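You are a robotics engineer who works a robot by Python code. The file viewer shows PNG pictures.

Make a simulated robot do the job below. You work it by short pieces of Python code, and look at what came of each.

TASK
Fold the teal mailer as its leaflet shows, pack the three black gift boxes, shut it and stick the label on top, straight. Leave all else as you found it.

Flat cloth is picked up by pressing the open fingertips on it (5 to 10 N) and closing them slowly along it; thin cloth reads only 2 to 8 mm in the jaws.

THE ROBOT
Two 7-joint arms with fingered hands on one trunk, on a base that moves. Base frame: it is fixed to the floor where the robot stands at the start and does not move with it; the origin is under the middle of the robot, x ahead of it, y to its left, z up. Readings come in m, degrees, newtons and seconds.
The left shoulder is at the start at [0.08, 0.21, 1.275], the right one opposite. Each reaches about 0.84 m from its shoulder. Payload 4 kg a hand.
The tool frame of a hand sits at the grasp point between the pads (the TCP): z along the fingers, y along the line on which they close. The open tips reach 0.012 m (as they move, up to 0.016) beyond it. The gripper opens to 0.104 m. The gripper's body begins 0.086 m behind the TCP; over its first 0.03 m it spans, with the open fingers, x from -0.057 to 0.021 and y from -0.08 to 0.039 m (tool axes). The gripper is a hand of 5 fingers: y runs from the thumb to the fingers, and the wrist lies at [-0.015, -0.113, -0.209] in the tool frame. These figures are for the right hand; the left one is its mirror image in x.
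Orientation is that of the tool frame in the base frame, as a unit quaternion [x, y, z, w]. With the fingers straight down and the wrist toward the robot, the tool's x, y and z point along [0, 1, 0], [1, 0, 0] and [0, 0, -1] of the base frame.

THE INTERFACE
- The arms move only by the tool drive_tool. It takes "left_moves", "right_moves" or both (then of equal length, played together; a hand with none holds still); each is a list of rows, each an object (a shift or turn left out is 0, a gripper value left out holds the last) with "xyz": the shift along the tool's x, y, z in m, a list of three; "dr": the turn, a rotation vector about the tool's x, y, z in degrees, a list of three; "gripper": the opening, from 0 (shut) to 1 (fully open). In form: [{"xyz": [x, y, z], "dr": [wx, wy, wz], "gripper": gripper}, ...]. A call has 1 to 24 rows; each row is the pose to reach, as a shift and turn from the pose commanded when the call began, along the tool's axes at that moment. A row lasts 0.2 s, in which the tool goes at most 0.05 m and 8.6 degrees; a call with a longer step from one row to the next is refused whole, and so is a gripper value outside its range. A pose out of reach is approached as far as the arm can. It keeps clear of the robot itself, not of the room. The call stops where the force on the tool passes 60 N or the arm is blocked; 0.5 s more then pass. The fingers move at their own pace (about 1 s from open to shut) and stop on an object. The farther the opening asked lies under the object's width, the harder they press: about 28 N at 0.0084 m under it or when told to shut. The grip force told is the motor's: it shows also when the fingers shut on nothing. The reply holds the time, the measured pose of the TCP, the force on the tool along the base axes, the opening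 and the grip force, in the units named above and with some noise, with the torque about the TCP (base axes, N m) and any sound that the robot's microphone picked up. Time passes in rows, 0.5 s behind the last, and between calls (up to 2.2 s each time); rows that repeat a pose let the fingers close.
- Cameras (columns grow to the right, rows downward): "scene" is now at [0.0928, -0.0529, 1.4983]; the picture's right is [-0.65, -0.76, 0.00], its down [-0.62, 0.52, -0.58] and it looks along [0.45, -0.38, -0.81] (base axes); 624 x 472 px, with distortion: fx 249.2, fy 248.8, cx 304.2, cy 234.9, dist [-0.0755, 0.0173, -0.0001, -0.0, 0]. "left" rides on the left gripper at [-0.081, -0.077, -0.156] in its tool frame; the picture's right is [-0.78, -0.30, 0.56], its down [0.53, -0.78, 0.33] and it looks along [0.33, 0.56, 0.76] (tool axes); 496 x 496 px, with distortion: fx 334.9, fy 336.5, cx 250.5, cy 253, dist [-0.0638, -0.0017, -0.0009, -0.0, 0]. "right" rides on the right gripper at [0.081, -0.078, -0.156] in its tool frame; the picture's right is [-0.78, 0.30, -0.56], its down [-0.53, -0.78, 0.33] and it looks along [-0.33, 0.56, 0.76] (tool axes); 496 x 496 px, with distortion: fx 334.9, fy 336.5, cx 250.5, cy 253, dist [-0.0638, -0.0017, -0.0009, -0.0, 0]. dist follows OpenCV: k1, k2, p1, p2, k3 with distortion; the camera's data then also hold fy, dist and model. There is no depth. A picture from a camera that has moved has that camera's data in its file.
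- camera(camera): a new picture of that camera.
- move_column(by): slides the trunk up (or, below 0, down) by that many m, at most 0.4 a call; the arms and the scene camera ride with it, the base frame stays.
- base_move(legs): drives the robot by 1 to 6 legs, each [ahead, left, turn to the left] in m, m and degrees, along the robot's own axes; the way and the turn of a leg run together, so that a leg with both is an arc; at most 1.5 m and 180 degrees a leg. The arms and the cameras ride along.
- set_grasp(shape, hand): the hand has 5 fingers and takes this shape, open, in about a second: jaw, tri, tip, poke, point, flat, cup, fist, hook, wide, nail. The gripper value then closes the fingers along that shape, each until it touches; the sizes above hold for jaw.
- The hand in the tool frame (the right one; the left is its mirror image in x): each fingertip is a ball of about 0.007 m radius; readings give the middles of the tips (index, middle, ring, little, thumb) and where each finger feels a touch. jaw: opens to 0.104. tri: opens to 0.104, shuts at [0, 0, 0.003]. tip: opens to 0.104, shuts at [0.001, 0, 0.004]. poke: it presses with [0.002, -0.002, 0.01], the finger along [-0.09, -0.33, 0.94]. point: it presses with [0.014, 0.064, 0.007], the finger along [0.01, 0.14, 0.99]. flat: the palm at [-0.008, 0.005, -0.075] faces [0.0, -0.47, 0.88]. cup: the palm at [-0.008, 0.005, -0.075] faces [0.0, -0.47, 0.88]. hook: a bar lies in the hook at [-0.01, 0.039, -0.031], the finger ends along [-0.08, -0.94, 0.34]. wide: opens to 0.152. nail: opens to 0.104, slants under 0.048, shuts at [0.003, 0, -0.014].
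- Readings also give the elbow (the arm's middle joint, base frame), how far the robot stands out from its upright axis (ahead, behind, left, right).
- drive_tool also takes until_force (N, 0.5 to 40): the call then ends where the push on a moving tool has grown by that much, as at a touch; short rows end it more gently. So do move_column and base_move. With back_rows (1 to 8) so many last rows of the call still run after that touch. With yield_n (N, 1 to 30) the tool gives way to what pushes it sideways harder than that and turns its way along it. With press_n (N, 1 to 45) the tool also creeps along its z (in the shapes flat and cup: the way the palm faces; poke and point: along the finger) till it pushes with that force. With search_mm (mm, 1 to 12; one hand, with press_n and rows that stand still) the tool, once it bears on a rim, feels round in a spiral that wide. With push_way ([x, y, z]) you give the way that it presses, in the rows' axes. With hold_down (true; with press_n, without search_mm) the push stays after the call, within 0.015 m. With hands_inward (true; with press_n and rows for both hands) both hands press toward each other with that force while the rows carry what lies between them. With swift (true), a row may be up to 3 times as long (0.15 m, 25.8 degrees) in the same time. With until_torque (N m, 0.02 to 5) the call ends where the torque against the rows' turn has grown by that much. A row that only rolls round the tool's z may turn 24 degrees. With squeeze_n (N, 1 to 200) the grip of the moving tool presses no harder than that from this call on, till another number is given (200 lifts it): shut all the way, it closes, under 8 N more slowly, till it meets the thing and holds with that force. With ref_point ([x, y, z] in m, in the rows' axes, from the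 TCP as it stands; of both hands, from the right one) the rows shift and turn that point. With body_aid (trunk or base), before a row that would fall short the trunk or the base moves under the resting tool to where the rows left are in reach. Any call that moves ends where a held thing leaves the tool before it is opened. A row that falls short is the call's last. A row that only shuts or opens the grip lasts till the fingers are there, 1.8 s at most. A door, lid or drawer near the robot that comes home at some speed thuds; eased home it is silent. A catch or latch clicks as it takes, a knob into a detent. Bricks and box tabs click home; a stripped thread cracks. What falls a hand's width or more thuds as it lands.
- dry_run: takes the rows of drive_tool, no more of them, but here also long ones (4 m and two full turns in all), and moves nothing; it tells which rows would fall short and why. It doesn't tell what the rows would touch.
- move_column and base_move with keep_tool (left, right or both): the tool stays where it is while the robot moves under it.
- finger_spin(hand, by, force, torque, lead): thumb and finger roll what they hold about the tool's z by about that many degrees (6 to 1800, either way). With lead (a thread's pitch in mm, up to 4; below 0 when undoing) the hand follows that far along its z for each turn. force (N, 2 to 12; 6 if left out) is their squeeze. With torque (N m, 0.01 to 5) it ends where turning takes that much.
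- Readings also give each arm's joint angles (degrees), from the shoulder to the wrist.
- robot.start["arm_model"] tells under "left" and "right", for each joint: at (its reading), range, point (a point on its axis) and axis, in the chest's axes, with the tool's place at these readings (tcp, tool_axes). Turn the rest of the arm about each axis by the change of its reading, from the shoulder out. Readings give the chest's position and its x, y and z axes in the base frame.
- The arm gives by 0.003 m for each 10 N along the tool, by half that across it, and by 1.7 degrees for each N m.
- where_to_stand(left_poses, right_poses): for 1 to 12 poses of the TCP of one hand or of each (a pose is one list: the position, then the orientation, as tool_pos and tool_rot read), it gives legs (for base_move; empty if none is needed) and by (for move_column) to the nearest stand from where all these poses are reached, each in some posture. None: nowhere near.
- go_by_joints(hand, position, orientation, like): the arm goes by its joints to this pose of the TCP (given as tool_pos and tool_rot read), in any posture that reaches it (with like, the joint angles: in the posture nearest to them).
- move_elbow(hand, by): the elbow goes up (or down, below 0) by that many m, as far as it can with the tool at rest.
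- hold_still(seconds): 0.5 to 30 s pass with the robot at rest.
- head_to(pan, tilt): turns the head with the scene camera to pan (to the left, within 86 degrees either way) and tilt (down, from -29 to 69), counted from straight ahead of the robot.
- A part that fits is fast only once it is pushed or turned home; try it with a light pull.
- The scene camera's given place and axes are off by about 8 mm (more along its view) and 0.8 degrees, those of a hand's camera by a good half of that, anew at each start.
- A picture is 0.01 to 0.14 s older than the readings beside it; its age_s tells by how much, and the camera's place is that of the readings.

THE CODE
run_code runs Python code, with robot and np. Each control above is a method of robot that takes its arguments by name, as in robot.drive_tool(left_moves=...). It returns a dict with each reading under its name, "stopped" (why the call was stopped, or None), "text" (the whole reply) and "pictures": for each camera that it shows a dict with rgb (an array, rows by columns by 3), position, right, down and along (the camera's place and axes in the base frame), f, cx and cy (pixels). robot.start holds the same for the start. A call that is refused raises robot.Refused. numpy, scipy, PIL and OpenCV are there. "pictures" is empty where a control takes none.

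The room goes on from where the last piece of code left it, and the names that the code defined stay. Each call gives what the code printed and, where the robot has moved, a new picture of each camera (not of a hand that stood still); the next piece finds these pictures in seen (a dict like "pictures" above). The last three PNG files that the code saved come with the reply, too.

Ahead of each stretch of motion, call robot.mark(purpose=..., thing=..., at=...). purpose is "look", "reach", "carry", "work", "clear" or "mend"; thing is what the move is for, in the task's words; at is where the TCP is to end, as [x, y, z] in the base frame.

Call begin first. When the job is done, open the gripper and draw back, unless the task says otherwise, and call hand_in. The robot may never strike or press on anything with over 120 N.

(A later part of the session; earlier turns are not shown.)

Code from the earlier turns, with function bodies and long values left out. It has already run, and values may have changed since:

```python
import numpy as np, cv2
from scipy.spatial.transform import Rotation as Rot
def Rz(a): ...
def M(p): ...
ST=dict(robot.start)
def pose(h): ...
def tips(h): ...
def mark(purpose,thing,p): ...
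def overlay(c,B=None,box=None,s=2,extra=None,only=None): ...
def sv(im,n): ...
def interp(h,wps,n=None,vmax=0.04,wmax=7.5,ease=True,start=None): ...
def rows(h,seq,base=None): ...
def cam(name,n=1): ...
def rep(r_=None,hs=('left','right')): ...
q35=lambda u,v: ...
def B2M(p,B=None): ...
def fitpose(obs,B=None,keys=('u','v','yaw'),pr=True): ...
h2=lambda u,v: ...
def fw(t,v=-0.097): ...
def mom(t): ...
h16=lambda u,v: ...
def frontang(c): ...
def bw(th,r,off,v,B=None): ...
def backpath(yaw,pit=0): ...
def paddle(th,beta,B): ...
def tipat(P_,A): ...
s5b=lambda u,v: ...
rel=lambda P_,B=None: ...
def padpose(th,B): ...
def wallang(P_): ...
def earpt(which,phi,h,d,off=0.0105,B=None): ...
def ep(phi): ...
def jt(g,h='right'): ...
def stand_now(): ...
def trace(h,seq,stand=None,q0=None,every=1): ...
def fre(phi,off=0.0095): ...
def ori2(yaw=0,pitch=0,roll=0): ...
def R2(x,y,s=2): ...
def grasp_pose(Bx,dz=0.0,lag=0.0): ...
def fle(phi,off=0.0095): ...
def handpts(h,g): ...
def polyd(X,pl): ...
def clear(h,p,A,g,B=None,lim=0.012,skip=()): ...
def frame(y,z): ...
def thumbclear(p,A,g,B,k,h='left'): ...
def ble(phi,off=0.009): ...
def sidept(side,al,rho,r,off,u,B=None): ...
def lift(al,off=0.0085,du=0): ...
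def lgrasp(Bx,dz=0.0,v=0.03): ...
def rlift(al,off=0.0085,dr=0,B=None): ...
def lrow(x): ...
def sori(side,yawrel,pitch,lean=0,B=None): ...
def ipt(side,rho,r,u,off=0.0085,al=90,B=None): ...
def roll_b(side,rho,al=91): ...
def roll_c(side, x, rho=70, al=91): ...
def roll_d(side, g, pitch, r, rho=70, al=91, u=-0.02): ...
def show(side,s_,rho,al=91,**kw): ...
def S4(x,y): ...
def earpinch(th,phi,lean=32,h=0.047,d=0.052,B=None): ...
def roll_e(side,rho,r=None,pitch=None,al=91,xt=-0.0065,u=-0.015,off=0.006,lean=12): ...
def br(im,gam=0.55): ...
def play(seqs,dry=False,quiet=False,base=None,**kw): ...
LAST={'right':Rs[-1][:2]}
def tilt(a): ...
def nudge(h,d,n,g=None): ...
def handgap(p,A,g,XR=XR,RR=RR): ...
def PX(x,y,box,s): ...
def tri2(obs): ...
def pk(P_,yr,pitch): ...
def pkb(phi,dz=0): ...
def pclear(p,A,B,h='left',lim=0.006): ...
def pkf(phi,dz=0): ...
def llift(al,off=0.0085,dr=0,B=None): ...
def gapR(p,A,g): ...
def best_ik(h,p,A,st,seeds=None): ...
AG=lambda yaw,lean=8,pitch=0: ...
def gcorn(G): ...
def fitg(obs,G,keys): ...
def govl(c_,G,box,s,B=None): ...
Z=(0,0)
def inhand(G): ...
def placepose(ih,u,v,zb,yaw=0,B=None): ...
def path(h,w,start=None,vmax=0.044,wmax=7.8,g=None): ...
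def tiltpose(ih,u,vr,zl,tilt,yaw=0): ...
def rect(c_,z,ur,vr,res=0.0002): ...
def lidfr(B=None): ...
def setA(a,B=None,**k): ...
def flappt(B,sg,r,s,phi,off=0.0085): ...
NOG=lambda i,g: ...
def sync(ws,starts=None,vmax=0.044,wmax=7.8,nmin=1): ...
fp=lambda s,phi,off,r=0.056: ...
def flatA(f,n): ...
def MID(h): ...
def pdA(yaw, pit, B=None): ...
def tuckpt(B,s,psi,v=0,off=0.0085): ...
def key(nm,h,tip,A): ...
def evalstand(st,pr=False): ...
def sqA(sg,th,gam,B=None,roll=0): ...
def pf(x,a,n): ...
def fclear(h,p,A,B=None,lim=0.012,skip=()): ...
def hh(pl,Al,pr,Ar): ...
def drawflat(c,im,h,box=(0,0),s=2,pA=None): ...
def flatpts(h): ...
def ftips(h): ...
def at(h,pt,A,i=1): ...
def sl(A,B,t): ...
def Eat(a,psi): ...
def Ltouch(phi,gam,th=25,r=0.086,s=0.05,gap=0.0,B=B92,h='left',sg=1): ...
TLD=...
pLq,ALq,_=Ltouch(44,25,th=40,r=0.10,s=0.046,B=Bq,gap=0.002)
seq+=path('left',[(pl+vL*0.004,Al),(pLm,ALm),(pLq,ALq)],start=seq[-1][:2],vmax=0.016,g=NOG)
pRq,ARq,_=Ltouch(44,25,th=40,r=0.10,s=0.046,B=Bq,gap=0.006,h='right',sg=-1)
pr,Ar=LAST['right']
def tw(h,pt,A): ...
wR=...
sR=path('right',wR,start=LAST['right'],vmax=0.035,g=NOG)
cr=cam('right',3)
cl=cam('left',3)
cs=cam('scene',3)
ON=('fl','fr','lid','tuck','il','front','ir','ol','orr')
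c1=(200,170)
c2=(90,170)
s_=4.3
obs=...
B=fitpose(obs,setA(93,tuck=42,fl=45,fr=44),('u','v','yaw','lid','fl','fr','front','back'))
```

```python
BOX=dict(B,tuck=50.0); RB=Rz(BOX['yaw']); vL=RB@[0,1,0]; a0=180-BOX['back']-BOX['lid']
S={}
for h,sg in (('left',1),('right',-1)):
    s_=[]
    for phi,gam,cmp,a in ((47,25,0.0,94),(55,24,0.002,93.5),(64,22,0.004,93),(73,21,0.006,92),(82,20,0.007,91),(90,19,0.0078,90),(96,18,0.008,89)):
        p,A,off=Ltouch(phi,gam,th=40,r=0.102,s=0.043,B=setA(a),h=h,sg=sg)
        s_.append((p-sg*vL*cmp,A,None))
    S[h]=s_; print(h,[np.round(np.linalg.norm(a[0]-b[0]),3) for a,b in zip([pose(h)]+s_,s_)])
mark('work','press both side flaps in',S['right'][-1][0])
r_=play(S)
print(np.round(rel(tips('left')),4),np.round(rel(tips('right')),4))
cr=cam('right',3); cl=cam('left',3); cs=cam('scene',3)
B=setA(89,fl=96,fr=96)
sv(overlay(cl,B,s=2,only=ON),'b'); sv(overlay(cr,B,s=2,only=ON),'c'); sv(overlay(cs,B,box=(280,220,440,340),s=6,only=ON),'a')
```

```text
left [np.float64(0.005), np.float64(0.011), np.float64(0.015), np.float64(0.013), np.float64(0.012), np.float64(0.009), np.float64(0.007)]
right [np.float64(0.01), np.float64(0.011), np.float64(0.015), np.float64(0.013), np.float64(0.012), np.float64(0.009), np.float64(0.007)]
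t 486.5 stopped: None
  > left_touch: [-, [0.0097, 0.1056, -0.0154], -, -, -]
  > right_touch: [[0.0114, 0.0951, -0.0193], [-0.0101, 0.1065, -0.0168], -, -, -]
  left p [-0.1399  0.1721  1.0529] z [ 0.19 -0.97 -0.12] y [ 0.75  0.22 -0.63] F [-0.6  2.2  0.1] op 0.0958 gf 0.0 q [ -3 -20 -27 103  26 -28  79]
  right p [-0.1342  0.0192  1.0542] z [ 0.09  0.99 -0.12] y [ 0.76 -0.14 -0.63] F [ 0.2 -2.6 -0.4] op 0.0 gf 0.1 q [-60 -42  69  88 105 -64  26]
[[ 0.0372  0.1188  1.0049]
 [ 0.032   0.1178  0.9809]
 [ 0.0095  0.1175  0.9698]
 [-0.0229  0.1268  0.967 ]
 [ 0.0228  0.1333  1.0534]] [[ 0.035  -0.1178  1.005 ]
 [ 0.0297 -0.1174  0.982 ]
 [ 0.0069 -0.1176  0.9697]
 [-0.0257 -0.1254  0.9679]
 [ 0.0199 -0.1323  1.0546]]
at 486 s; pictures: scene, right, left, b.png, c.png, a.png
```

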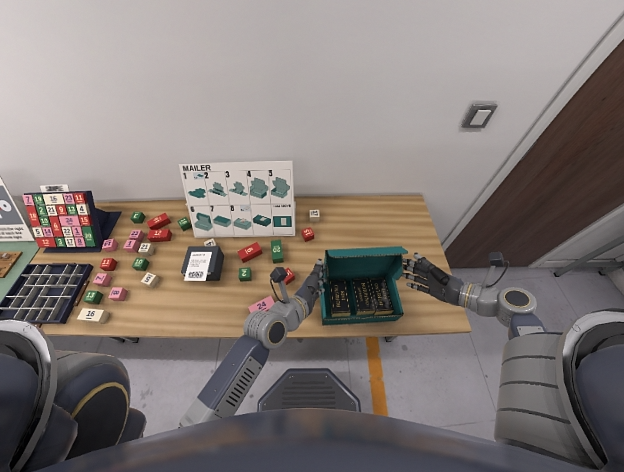

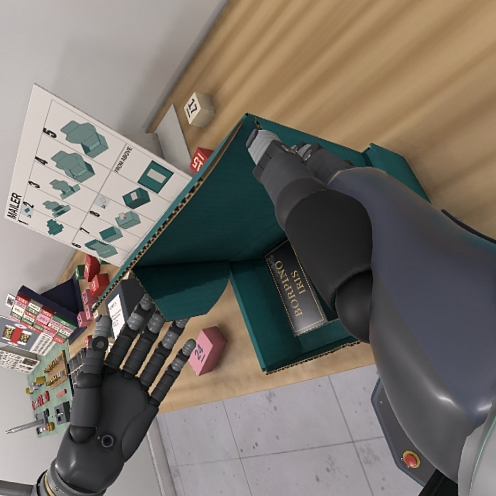

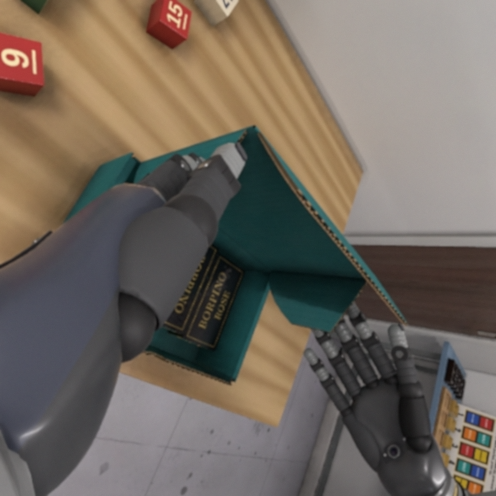

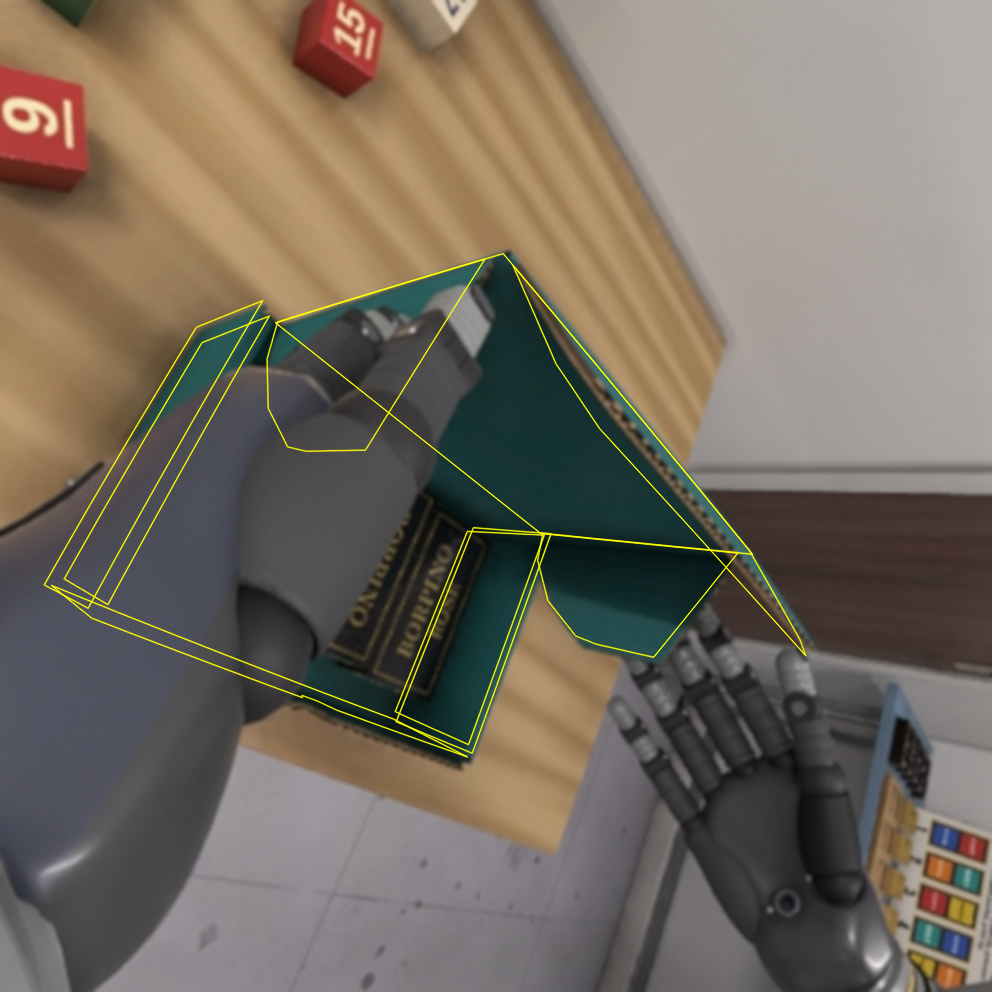

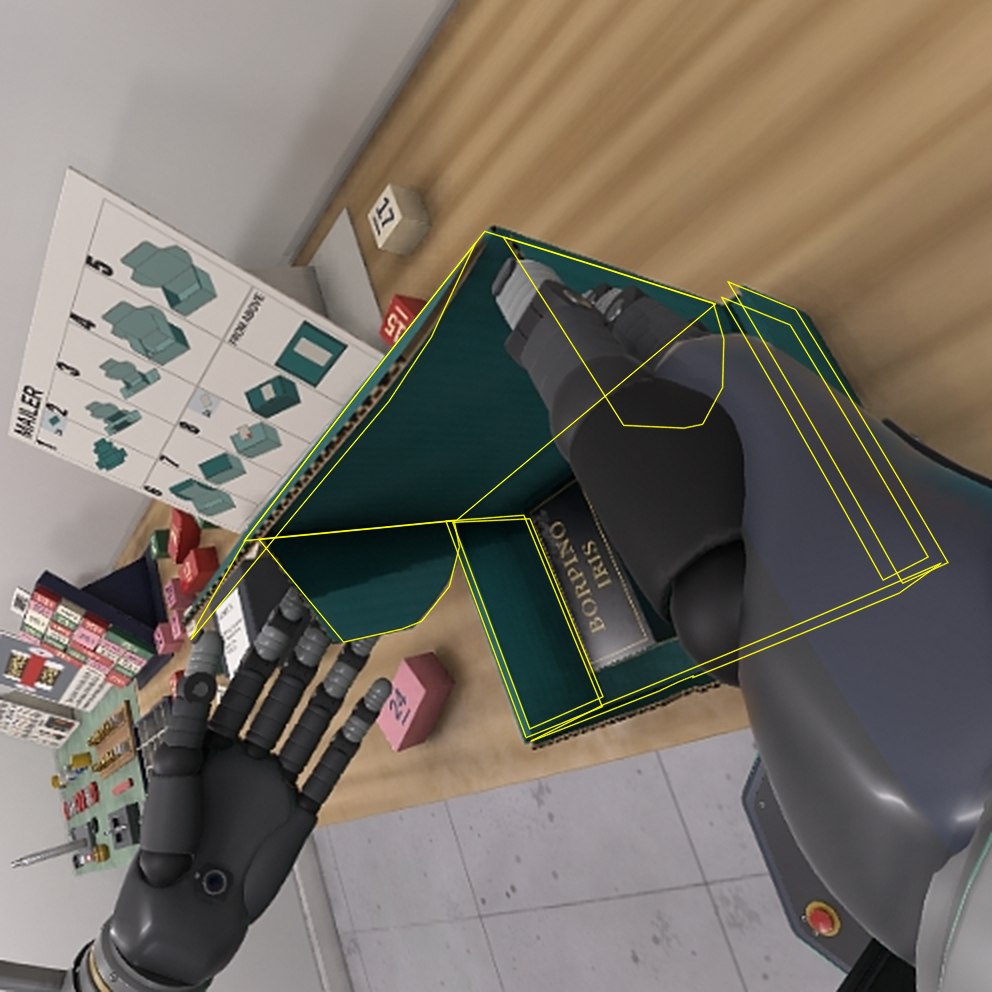

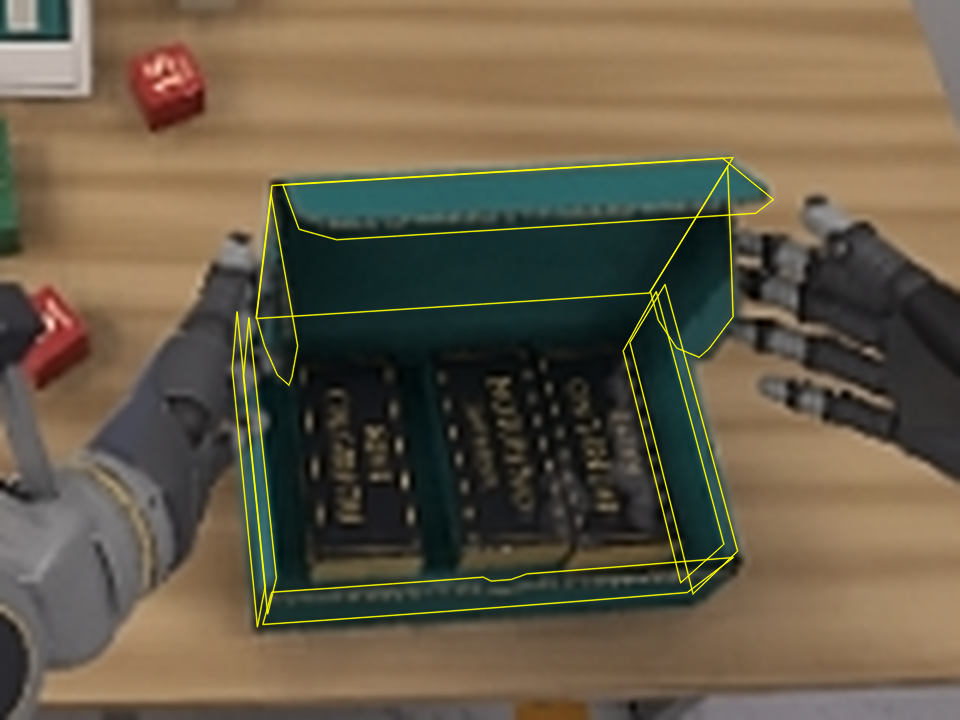

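```python
BOX=dict(BOX,u=BOX['u']-0.004,tuck=43.0,fl=95,fr=95); BOX=setA(91)
H0=lidfr()[0].copy(); uF=RB@[1,0,0]
SQ0={h:(LAST[h][0].copy(),LAST[h][1].copy()) for h in ('left','right')}
def pullpose(h,da,shr,dth,sq):
    sg=1 if h=='left' else -1; p,A=SQ0[h]; T=TLD[h][1]; c=p+A@T
    x=c-H0; cv=(x@vL)*vL; x=x-cv; rr=np.linalg.norm(x)
    x=Rot.from_rotvec(-vL*np.radians(da)).apply(x)*(rr-shr)/rr
    A2=Rot.from_rotvec(-vL*np.radians(dth)).as_matrix()@A
    return (H0+x+cv-sg*vL*sq-A2@T,A2,None)
st=[(2,0.001,0.5,0.0007),(6,0.002,1.5,0.0013),(11,0.003,3,0.0015),(17,0.003,4.5,0.0015),(23,0.003,6,0.0015),(28,0.003,7,0.0015),(31,0.003,8,0.0015)]
S={h:[pullpose(h,*x) for x in st] for h in ('left','right')}
print(np.round(rel(S['left'][-1][0]+S['left'][-1][1]@TLD['left'][1]),4))
mark('work','shut the lid with the side flaps held in',S['right'][-1][0])
r_=play(S,base=dict(LAST))
print(np.round(rel(tips('left')),4),np.round(rel(tips('right')),4))
cr=cam('right',3); cl=cam('left',3); cs=cam('scene',3)
B=setA(60)
sv(overlay(cl,B,s=2,only=ON),'b'); sv(overlay(cr,B,s=2,only=ON),'c'); sv(overlay(cs,B,box=(280,220,440,340),s=6,only=ON),'a')
```

```text
[-0.0093  0.112   0.9438]
t 488.4 stopped: None
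  > left_touch: [[-0.0156, 0.104, -0.0246], -, -, -, -]
  > right_touch: [[0.0167, 0.1037, -0.023], -, -, -, -]
  left p [-0.1931  0.1674  1.0063] z [ 0.2  -0.97 -0.09] y [ 0.83  0.22 -0.52] F [-0.6  1.3 -0.1] op 0.0001 gf 0.1 q [-21 -25 -20  93  37  -3  66]
  right p [-0.1867  0.018   1.007 ] z [ 0.1   0.99 -0.1 ] y [ 0.85 -0.14 -0.52] F [ 1.3 -0.9 -0.2] op 0.0 gf 0.0 q [-45 -38  59  81 110 -68   3]
[[-0.0053  0.1171  0.9685]
 [-0.009   0.112   0.9429]
 [-0.0277  0.1161  0.9293]
 [-0.0604  0.1242  0.9232]
 [-0.0269  0.131   1.015 ]] [[-0.0072 -0.1163  0.9692]
 [-0.0111 -0.1128  0.9447]
 [-0.0288 -0.1167  0.9295]
 [-0.0621 -0.124   0.924 ]
 [-0.0293 -0.1308  1.0162]]
at 488 s; pictures: scene, right, left, b.png, c.png, a.png
```

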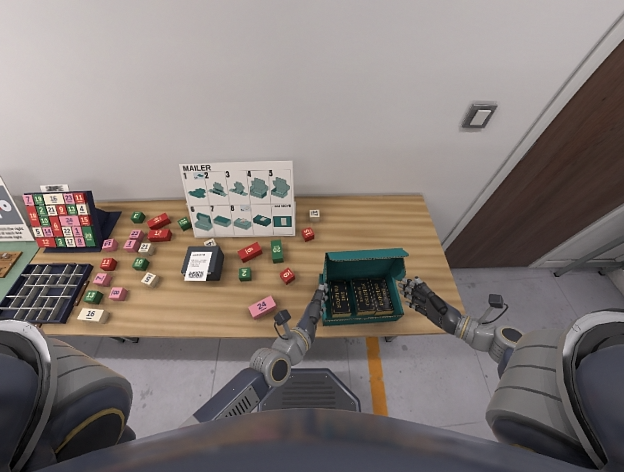

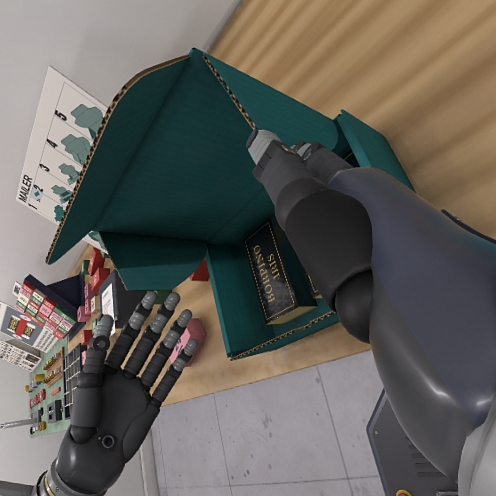

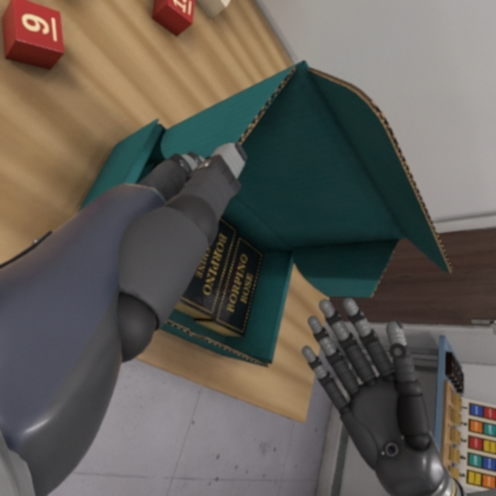

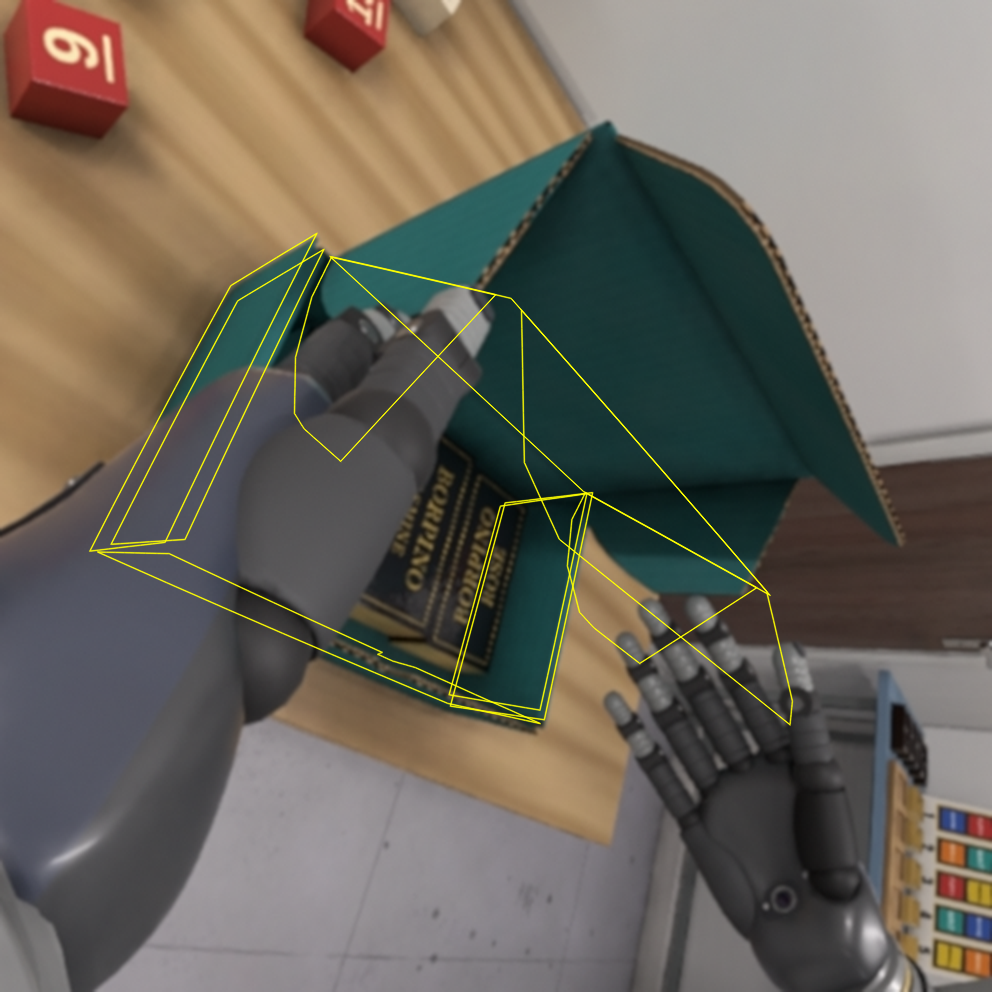

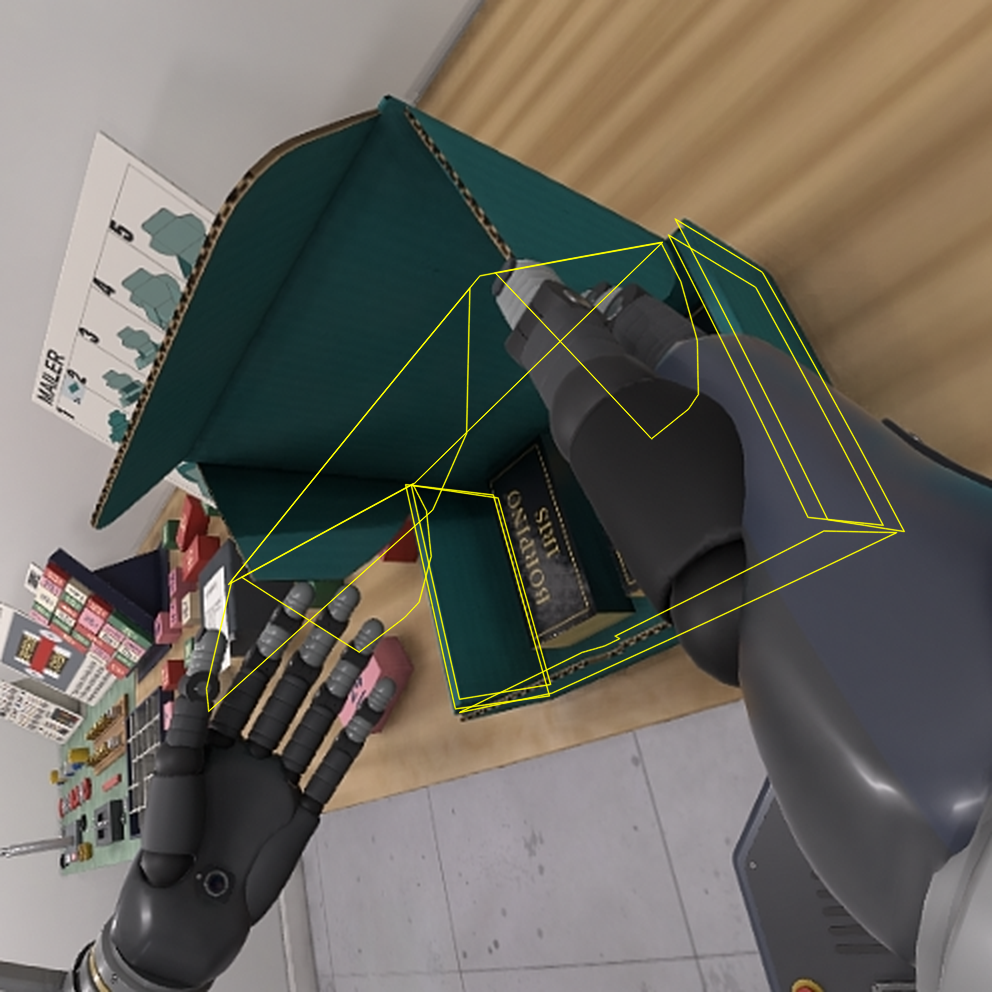

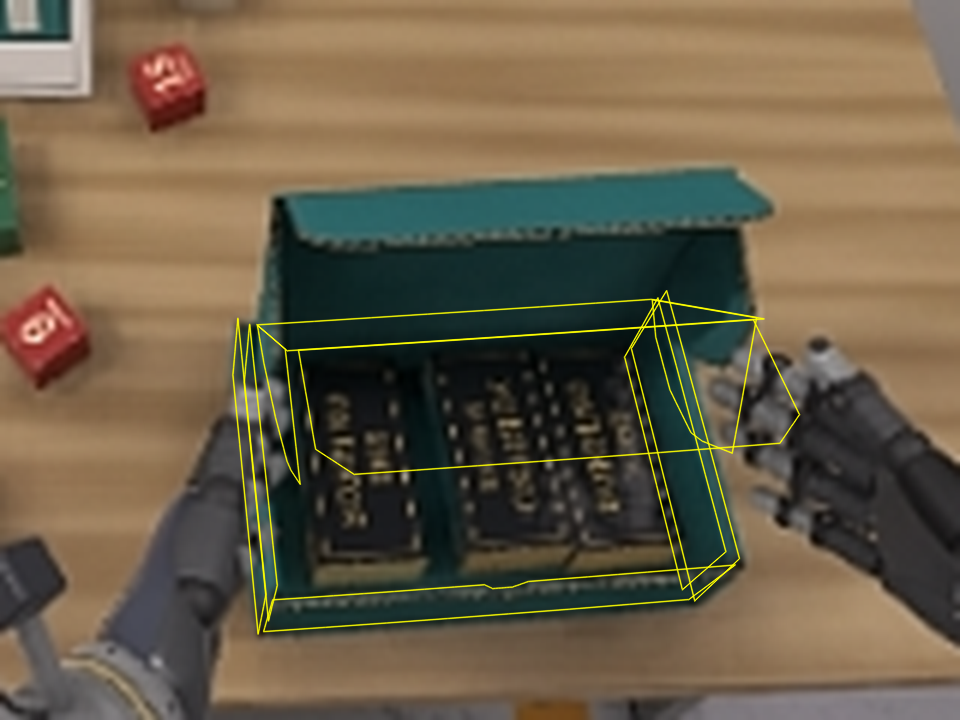

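```python
c1=Z
obs=[(cl,PX(608,126,Z,2),'lid',2),(cl,PX(588,499,Z,2),'lid',0),(cl,PX(745,594,Z,2),'fr',5),(cl,PX(536,729,Z,2),'front',7),(cl,PX(315,240,Z,2),'ol',2),(cl,PX(902,543,Z,2),'tuck',4),
(cr,PX(388,100,Z,2),'lid',3),(cr,PX(413,488,Z,2),'lid',1),(cr,PX(252,579,Z,2),'fl',5),(cr,PX(462,717,Z,2),'front',2),(cr,PX(684,222,Z,2),'orr',2),(cr,PX(94,524,Z,2),'tuck',3)]
B=fitpose(obs,setA(89,tuck=43,fl=84,fr=84),('u','v','yaw','lid','fl','fr','front','back','tuck'))
print(180-B['back']-B['lid'], np.round(lidfr(B)[0],4))
BOX=dict(B); RB=Rz(BOX['yaw']); vL=RB@[0,1,0]; uF=RB@[1,0,0]
def edgeA(sg,B,th=40,phi=97):
    H,d,n,vv,hw,L=lidfr(B); f=np.radians(phi); m=sg*vv*np.sin(f)-n*np.cos(f)
    f0=RB@[np.cos(np.radians(th)),0,-np.sin(np.radians(th))]; f0=f0-m*(f0@m)
    return flatA(f0,-m)
def edgepose(h,B,r=0.132,s=0.003,out=0.0,th=40,phi=97,back=0.0):
    sg=1 if h=='left' else -1; A=edgeA(sg,B,th,phi); H,d,n,vv,hw,L=lidfr(B)
    c=flappt(B,sg,r,s,90,0.0085+out)-back*n
    return (c-A@TLD[h][0],A)
Bq=setA(90,fl=47,fr=47)
for h,sg,k in (('left',1,'fl'),('right',-1,'fr')):
    for out,back,phi in ((0.060,0.016,47),(0.054,0.016,47),(0.03,0.004,70),(0,0,97)):
        p,A=edgepose(h,Bq,out=out,back=back); print(h,out,fclear(h,p,A,dict(Bq,**{k:phi}),0.012),best_ik(h,p,A,stand_now(),[ST[h+'_joint angles']]))
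    for a in (75,60,45,30):
        Bx=setA(a,fl=97,fr=97); p,A=edgepose(h,Bx,r=0.125); print(h,a,fclear(h,p,A,Bx,0.012),best_ik(h,p,A,stand_now(),[ST[h+'_joint angles']]))
```

```text
{'u': np.float64(-0.1037), 'v': np.float64(0.096), 'yaw': np.float64(2.7626), 'lid': np.float64(-4.2893), 'fl': np.float64(86.4774), 'fr': np.float64(87.2523), 'front': np.float64(87.1924), 'back': np.float64(93.878), 'tuck': np.float64(51.0338)} res [ 3.4 -5.  -2.8  0.4 -0.   0.   1.4  0.7  0.7  0.1  1.4  0.8 -3.6 -3.2
  1.9 -0.2  0.7  0.7 -0.6 -0.2 -1.6  0.3 -0.3  2.3]
90.41127169021225 [-0.0328  0.0994  0.8807]
left 0.06 {'fl': ('lit_t', 3)} (23, [54, -43, -59, 102, -8, -29, 74])
left 0.054 {'fl': ('lit_t', -3)} (32, [-9, -9, -34, 101, -30, -44, 140])
left 0.03 {'fl': ('lit_t', -3)} (22, [-18, -6, -33, 99, -35, -49, 150])
left 0 {'lid': ('idx_t', -3), 'tuck': ('th', 7), 'fl': ('mid_t', -5)} (15, [-29, 0, -29, 95, -37, -53, 157])
left 75 {'lid': ('idx_t', -3), 'tuck': ('idx', 12), 'fl': ('mid_t', -5)} (9, [-23, -6, -37, 96, -43, -51, 163])
left 60 {'lid': ('idx_t', -3), 'tuck': ('idx_t', 9), 'fl': ('mid_t', -5)} (10, [47, -56, -51, 96, 6, -12, 55])
left 45 {'lid': ('idx_t', -3), 'tuck': ('idx_t', 8), 'fl': ('mid_t', -5)} (14, [39, -52, -48, 94, 13, -8, 55])
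left 30 {'lid': ('idx_t', -3), 'tuck': ('idx_t', 7), 'fl': ('mid_t', -5)} (18, [31, -48, -45, 90, 21, -3, 55])
right 0.06 {'fr': ('lit_t', 3)} (37, [-51, -29, 70, 98, 72, -53, 48])
right 0.054 {'fr': ('lit_t', -3)} (39, [-49, -27, 69, 99, 70, -54, 49])
right 0.03 {'fr': ('lit_t', -3)} (39, [-40, -27, 58, 103, 67, -53, 50])
right 0 {'lid': ('idx_t', -3), 'tuck': ('th', 7), 'fr': ('mid_t', -5)} (39, [-34, -27, 48, 106, 63, -50, 53])
right 75 {'lid': ('idx_t', -3), 'tuck': ('idx', 12), 'fr': ('mid_t', -5)} (31, [-31, -35, 44, 107, 72, -45, 47])
right 60 {'lid': ('idx_t', -3), 'tuck': ('idx_t', 9), 'fr': ('mid_t', -5)} (24, [-30, -42, 41, 105, 84, -41, 38])
right 45 {'lid': ('idx_t', -3), 'tuck': ('idx_t', 8), 'fr': ('mid_t', -5)} (21, [-30, -45, 39, 101, 96, -40, 26])
right 30 {'lid': ('idx_t', -3), 'tuck': ('idx_t', 7), 'fr': ('mid_t', -5)} (21, [-28, -45, 38, 95, 103, -43, 16])
at 488 s; pictures: none, as the robot has not moved
```

```python
def seqall(h):
    w=[edgepose(h,Bq,out=0.062,back=0.016),edgepose(h,Bq,out=0.03,back=0.004),edgepose(h,Bq,out=-0.003)]+[edgepose(h,setA(a),r=0.125,out=-0.003) for a in (75,60,45,30)]
    return w
out={}
for h in ('left','right'):
    w=seqall(h); s_=interp(h,w[:1],6,ease=False)+[(p,A,None) for p,A in w[1:]]
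    out[h]=[(p,A,None) for p,A,_ in s_]
r_=robot.dry_run(left_moves=rows('left',out['left']),right_moves=rows('right',out['right'])); print(r_['text'][:900])
for h in out: trace(h,out[h])
print([hh(*a[:2],*b[:2]) for a,b in zip(out['left'],out['right'])][-3:]); print(M(ST['left_elbow']),M(ST['right_elbow']))
```

```text
every row is in reach
left fingertips at the last pose, as now bent (base frame): [[0.491, -0.141, 0.939], [0.484, -0.144, 0.915], [0.463, -0.14, 0.904], [0.43, -0.135, 0.904], [0.475, -0.132, 0.99]]
right fingertips at the last pose, as now bent (base frame): [[0.437, -0.371, 0.94], [0.431, -0.365, 0.916], [0.411, -0.36, 0.905], [0.379, -0.349, 0.904], [0.419, -0.372, 0.991]]
0 [ -4 -27 -28  96  29 -10  68] 0.0 0.0 elb [-0.57  0.5   1.16] wr [-0.33  0.34  1.09]
1 [ 10 -29 -35  98  21 -15  71] 0.0 0.0 elb [-0.58  0.46  1.17] wr [-0.32  0.34  1.1 ]
2 [ 22 -31 -42 100  13 -20  74] 0.0 0.0 elb [-0.58  0.43  1.17] wr [-0.3   0.33  1.12]
3 [ 33 -34 -48 101   5 -24  76] 0.0 0.0 elb [-0.58  0.4   1.18] wr [-0.29  0.32  1.14]
4 [ 43 -37 -54 102  -2 -27  77] 0.0 0.0 elb [-0.57  0.36  1.19] wr [-0.28  0.32  1.15]
5 [ 52 -41 -59 102 -10 -30  79] 0.0 0.0 elb [-0.56  0.33  1.2 ] wr [-0.26  0.31  1.17]
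6 [ 55 -47 -61  99 -16 -25  79] 0.0 0.0 elb [-0.57  0.31  1.22] wr [-0.27  0.28  1.17]
7 [ 59 -53 -63  95 -22 -21  78] 0.0 0.0 elb [-0.56  0.28  1.25] wr [-0.27  0.24  1.17]
8 [ 51 -52 -58  96 -19 -17  80] 0.0 0.0 elb [-0.59  0.3   1.25] wr [-0.31  0.25  1.15]
9 [ 43 -52 -54  96 -16 -12  82] 0.0 0.0 elb [-0.61  0.32  1.24] wr [-0.34  0.25  1.14]
10 [ 36 -50 -50  94 -12  -8  84] 0.0 0.0 elb [-0.62  0.35  1.24] wr [-0.36  0.26  1.12]
11 [ 30 -47 -47  90  -9  -3  87] 0.0 0.0 elb [-0.62  0.38  1.22] wr [-0.38  0.27  1.09]
0 [-46 -38  60  84 108 -63   9] 0.0 0.0 elb [-0.57 -0.07  1.19] wr [-0.3  -0.17  1.09]
1 [-47 -38  61  87 105 -58  15] 0.0 0.0 elb [-0.57 -0.07  1.19] wr [-0.29 -0.16  1.11]
2 [-49 -39  62  90 101 -53  22] 0.0 0.0 elb [-0.56 -0.08  1.19] wr [-0.28 -0.16  1.12]
3 [-52 -39  63  93  95 -49  31] 0.0 0.0 elb [-0.56 -0.08  1.19] wr [-0.27 -0.15  1.14]
4 [-55 -39  65  96  88 -45  40] 0.0 0.0 elb [-0.55 -0.09  1.19] wr [-0.25 -0.14  1.15]
5 [-59 -39  67  98  80 -43  52] 0.0 0.0 elb [-0.54 -0.1   1.19] wr [-0.24 -0.13  1.17]
6 [-53 -39  58 103  74 -39  56] 0.0 0.0 elb [-0.55 -0.09  1.19] wr [-0.25 -0.1   1.17]
7 [-50 -38  51 107  66 -37  62] 0.0 0.0 elb [-0.56 -0.08  1.19] wr [-0.26 -0.07  1.17]
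8 [-44 -43  45 107  77 -34  52] 0.0 0.0 elb [-0.59 -0.08  1.21] wr [-0.29 -0.07  1.15]
9 [-37 -46  41 105  87 -35  39] 0.0 0.0 elb [-0.61 -0.06  1.22] wr [-0.32 -0.08  1.14]
10 [-31 -46  38 101  96 -39  26] 0.0 0.0 elb [-0.62 -0.05  1.22] wr [-0.35 -0.09  1.12]
11 [-27 -45  38  95 102 -44  16] 0.0 0.0 elb [-0.62 -0.03  1.22] wr [-0.36 -0.1   1.09]
[(196, 'lit_t', 'lit_t'), (197, 'lit_t', 'lit_t'), (199, 'lit_t', 'lit_t')]
[-0.5522  0.5406  1.1559] [-0.5687 -0.063   1.1875]
at 488 s; pictures: scene
```

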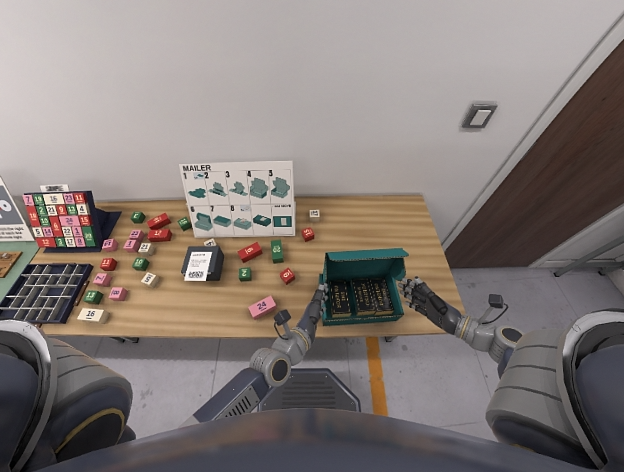

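```python
TH=36; ws={}
for h,sg in (('left',1),('right',-1)):
    p0,A0=pose(h); pq,Aq=edgepose(h,Bq,out=0.063,back=0.016,th=TH); t0=rel(tips(h)[0])
    f=lambda pt,A:(B2M(pt)-A@ftips(h)[0],A)
    ws[h]=[f([t0[0]+0.005,sg*0.14,0.97],sl(A0,Aq,0.08)),f([t0[0]+0.016,sg*0.167,0.975],sl(A0,Aq,0.25)),f([0.045,sg*0.184,0.992],sl(A0,Aq,0.65)),(pq,Aq)]
S=sync(ws,vmax=0.03)
for h in S: print(h,[fclear(h,p,A,Bq,0.004) for p,A,_ in S[h]])
mark('mend','lid: take it by its side edges after the fingers slid',S['right'][-1][0])
r_=play(S)
cr=cam('right',3); cl=cam('left',3); cs=cam('scene',3)
B=setA(91,fl=47,fr=47)
sv(overlay(cl,B,s=2,only=ON),'b'); sv(overlay(cr,B,s=2,only=ON),'c'); sv(overlay(cs,B,box=(280,220,440,340),s=6,only=ON),'a')
```

```text
left [{}, {}, {'fl': ('mid_t', 3)}, {}, {}, {}, {}]
right [{}, {}, {'fr': ('mid_t', 3)}, {}, {}, {}, {}]
t 491.6 stopped: None
  left p [-0.0818  0.208   1.0453] z [ 0.52 -0.81 -0.28] y [ 0.62  0.58 -0.52] F [0.  0.  0.8] op 0.0962 gf 0.1 q [ 33 -28 -55 101 -24 -27 109]
  right p [-0.0707 -0.012   1.0458] z [ 0.43  0.86 -0.27] y [ 0.68 -0.51 -0.52] F [-0.3  0.   0. ] op 0.0 gf 0.0 q [-56 -39  64  96  87 -39  42]
at 492 s; pictures: scene, right, left, b.png, c.png, a.png
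```

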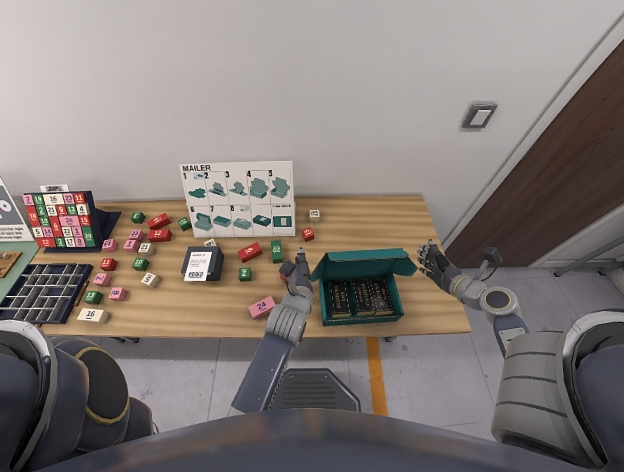

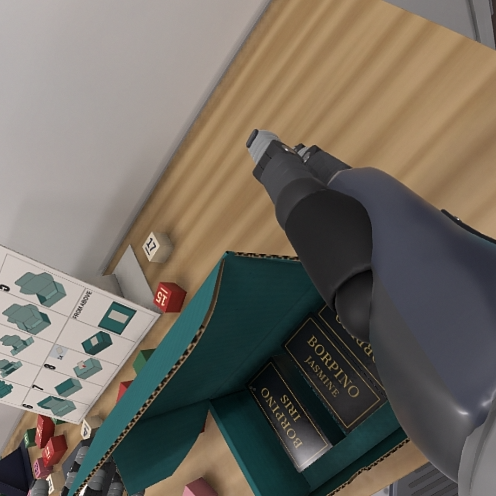

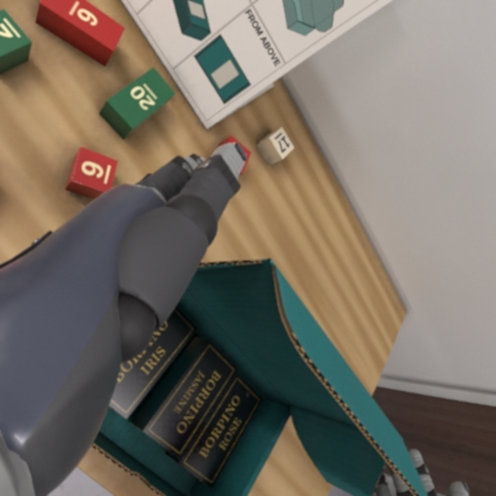

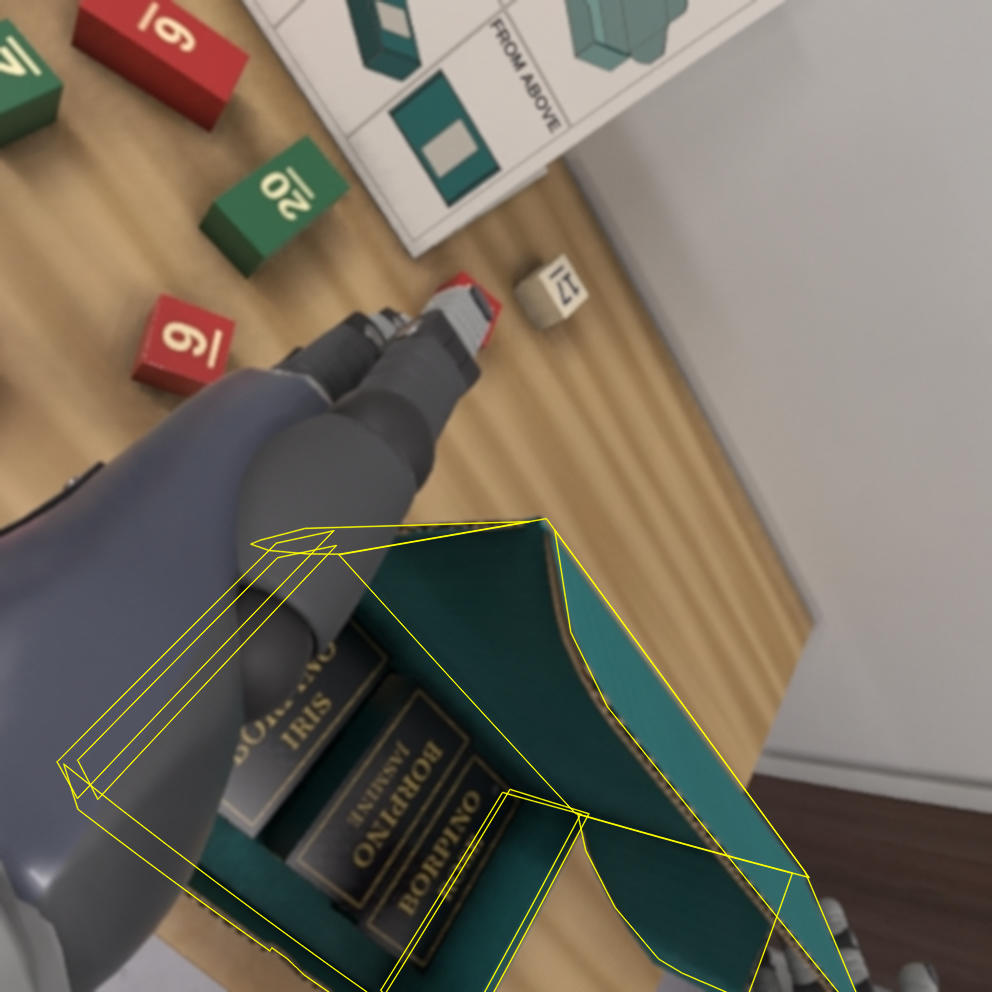

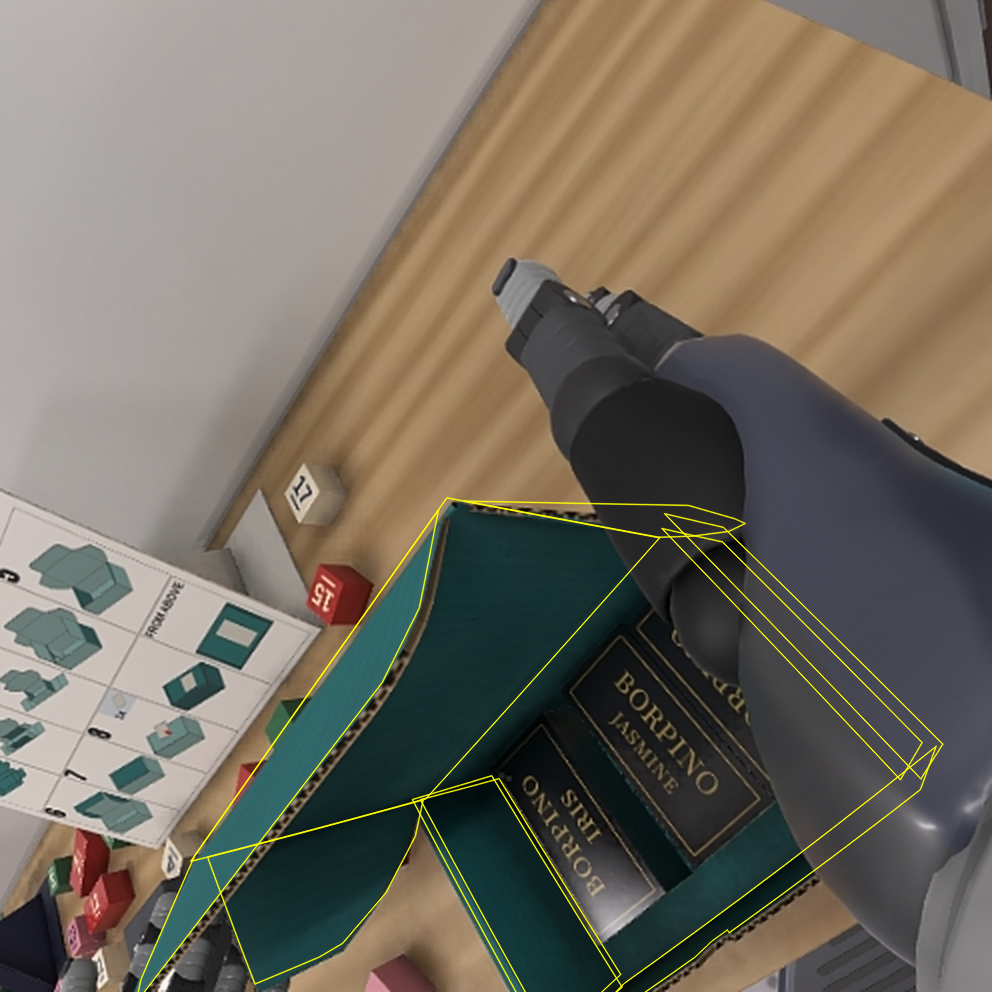

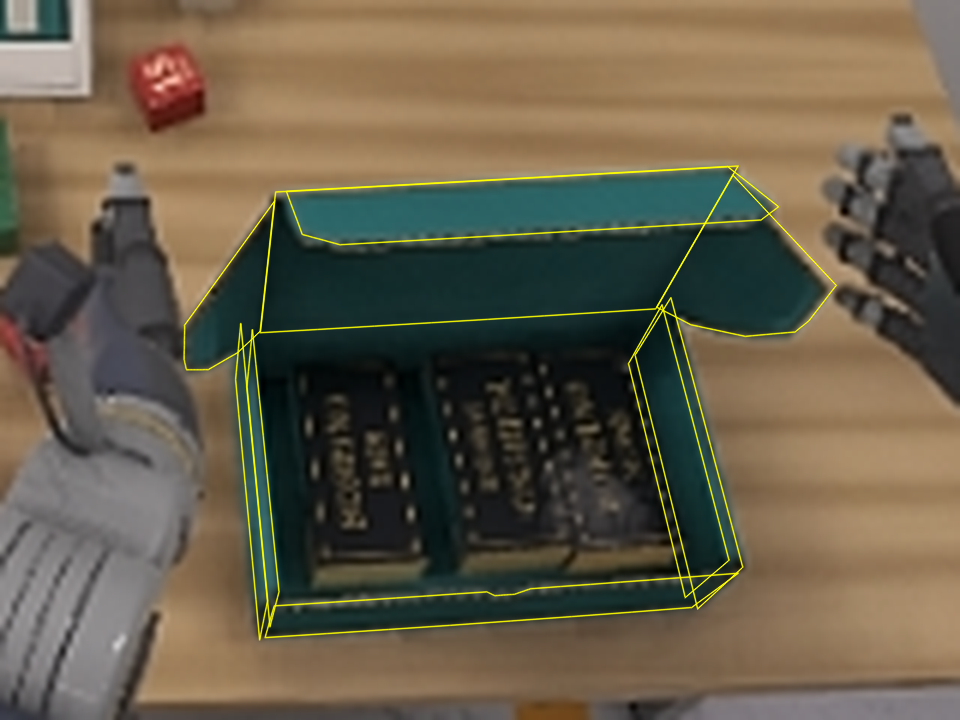

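```python
BOX=setA(90.3,fl=97,fr=97); Bq=dict(BOX)
st=[(0.052,0.016),(0.040,0.009),(0.028,0.004),(0.017,0.001),(0.008,0),(0.002,0),(-0.002,0),(-0.004,0),(-0.004,0)]
S={h:[edgepose(h,Bq,s=0.002,out=o,back=b,th=TH)+(None,) for o,b in st] for h in ('left','right')}
mark('work','press both side flaps in and grip the lid',S['right'][-1][0])
r_=play(S); print([l for l in r_['text'].split('\n') if 'mean' in l])
print(np.round(rel(tips('left')),4),np.round(rel(tips('right')),4),np.round(rel(lidfr()[0]),4))
cr=cam('right',3); cl=cam('left',3); cs=cam('scene',3)
B=dict(BOX)
sv(overlay(cl,B,s=2,only=ON),'b'); sv(overlay(cr,B,s=2,only=ON),'c'); sv(overlay(cs,B,box=(280,220,440,340),s=6,only=ON),'a')
```

```text
t 493.9 stopped: None
  > left_touch: [[-0.013, 0.094, -0.0193], [0.0102, 0.1048, -0.0145], -, [0.0534, 0.0703, -0.0297], [-0.0339, 0.0373, -0.0489]]
  > right_touch: [[0.0121, 0.0937, -0.02], [-0.0114, 0.1037, -0.0145], [-0.0322, 0.0949, -0.0179], -, -]
  left p [-0.0934  0.1396  1.0451] z [ 0.53 -0.8  -0.28] y [ 0.62  0.59 -0.52] F [-0.2  4.2  0.7] op 0.0 gf 0.0 q [ 42 -28 -74  93 -50 -30 133]
  right p [-0.0906  0.0545  1.0464] z [ 0.45  0.85 -0.28] y [ 0.67 -0.53 -0.52] F [ 0.4 -4.3 -0.2] op 0.0 gf 0.1 q [-48 -40  47 106  71 -29  55]
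[]
[[0.07   0.1188 1.011 ]
 [0.065  0.1175 0.9884]
 [0.0447 0.1151 0.9749]
 [0.012  0.1071 0.9715]
 [0.0503 0.1165 1.061 ]] [[ 0.0689 -0.1181  1.0131]
 [ 0.0643 -0.118   0.9877]
 [ 0.044  -0.113   0.9767]
 [ 0.0099 -0.1105  0.9724]
 [ 0.0487 -0.1153  1.0624]] [ 0.071  -0.      0.8807]
at 494 s; pictures: scene, right, left, b.png, c.png, a.png
```

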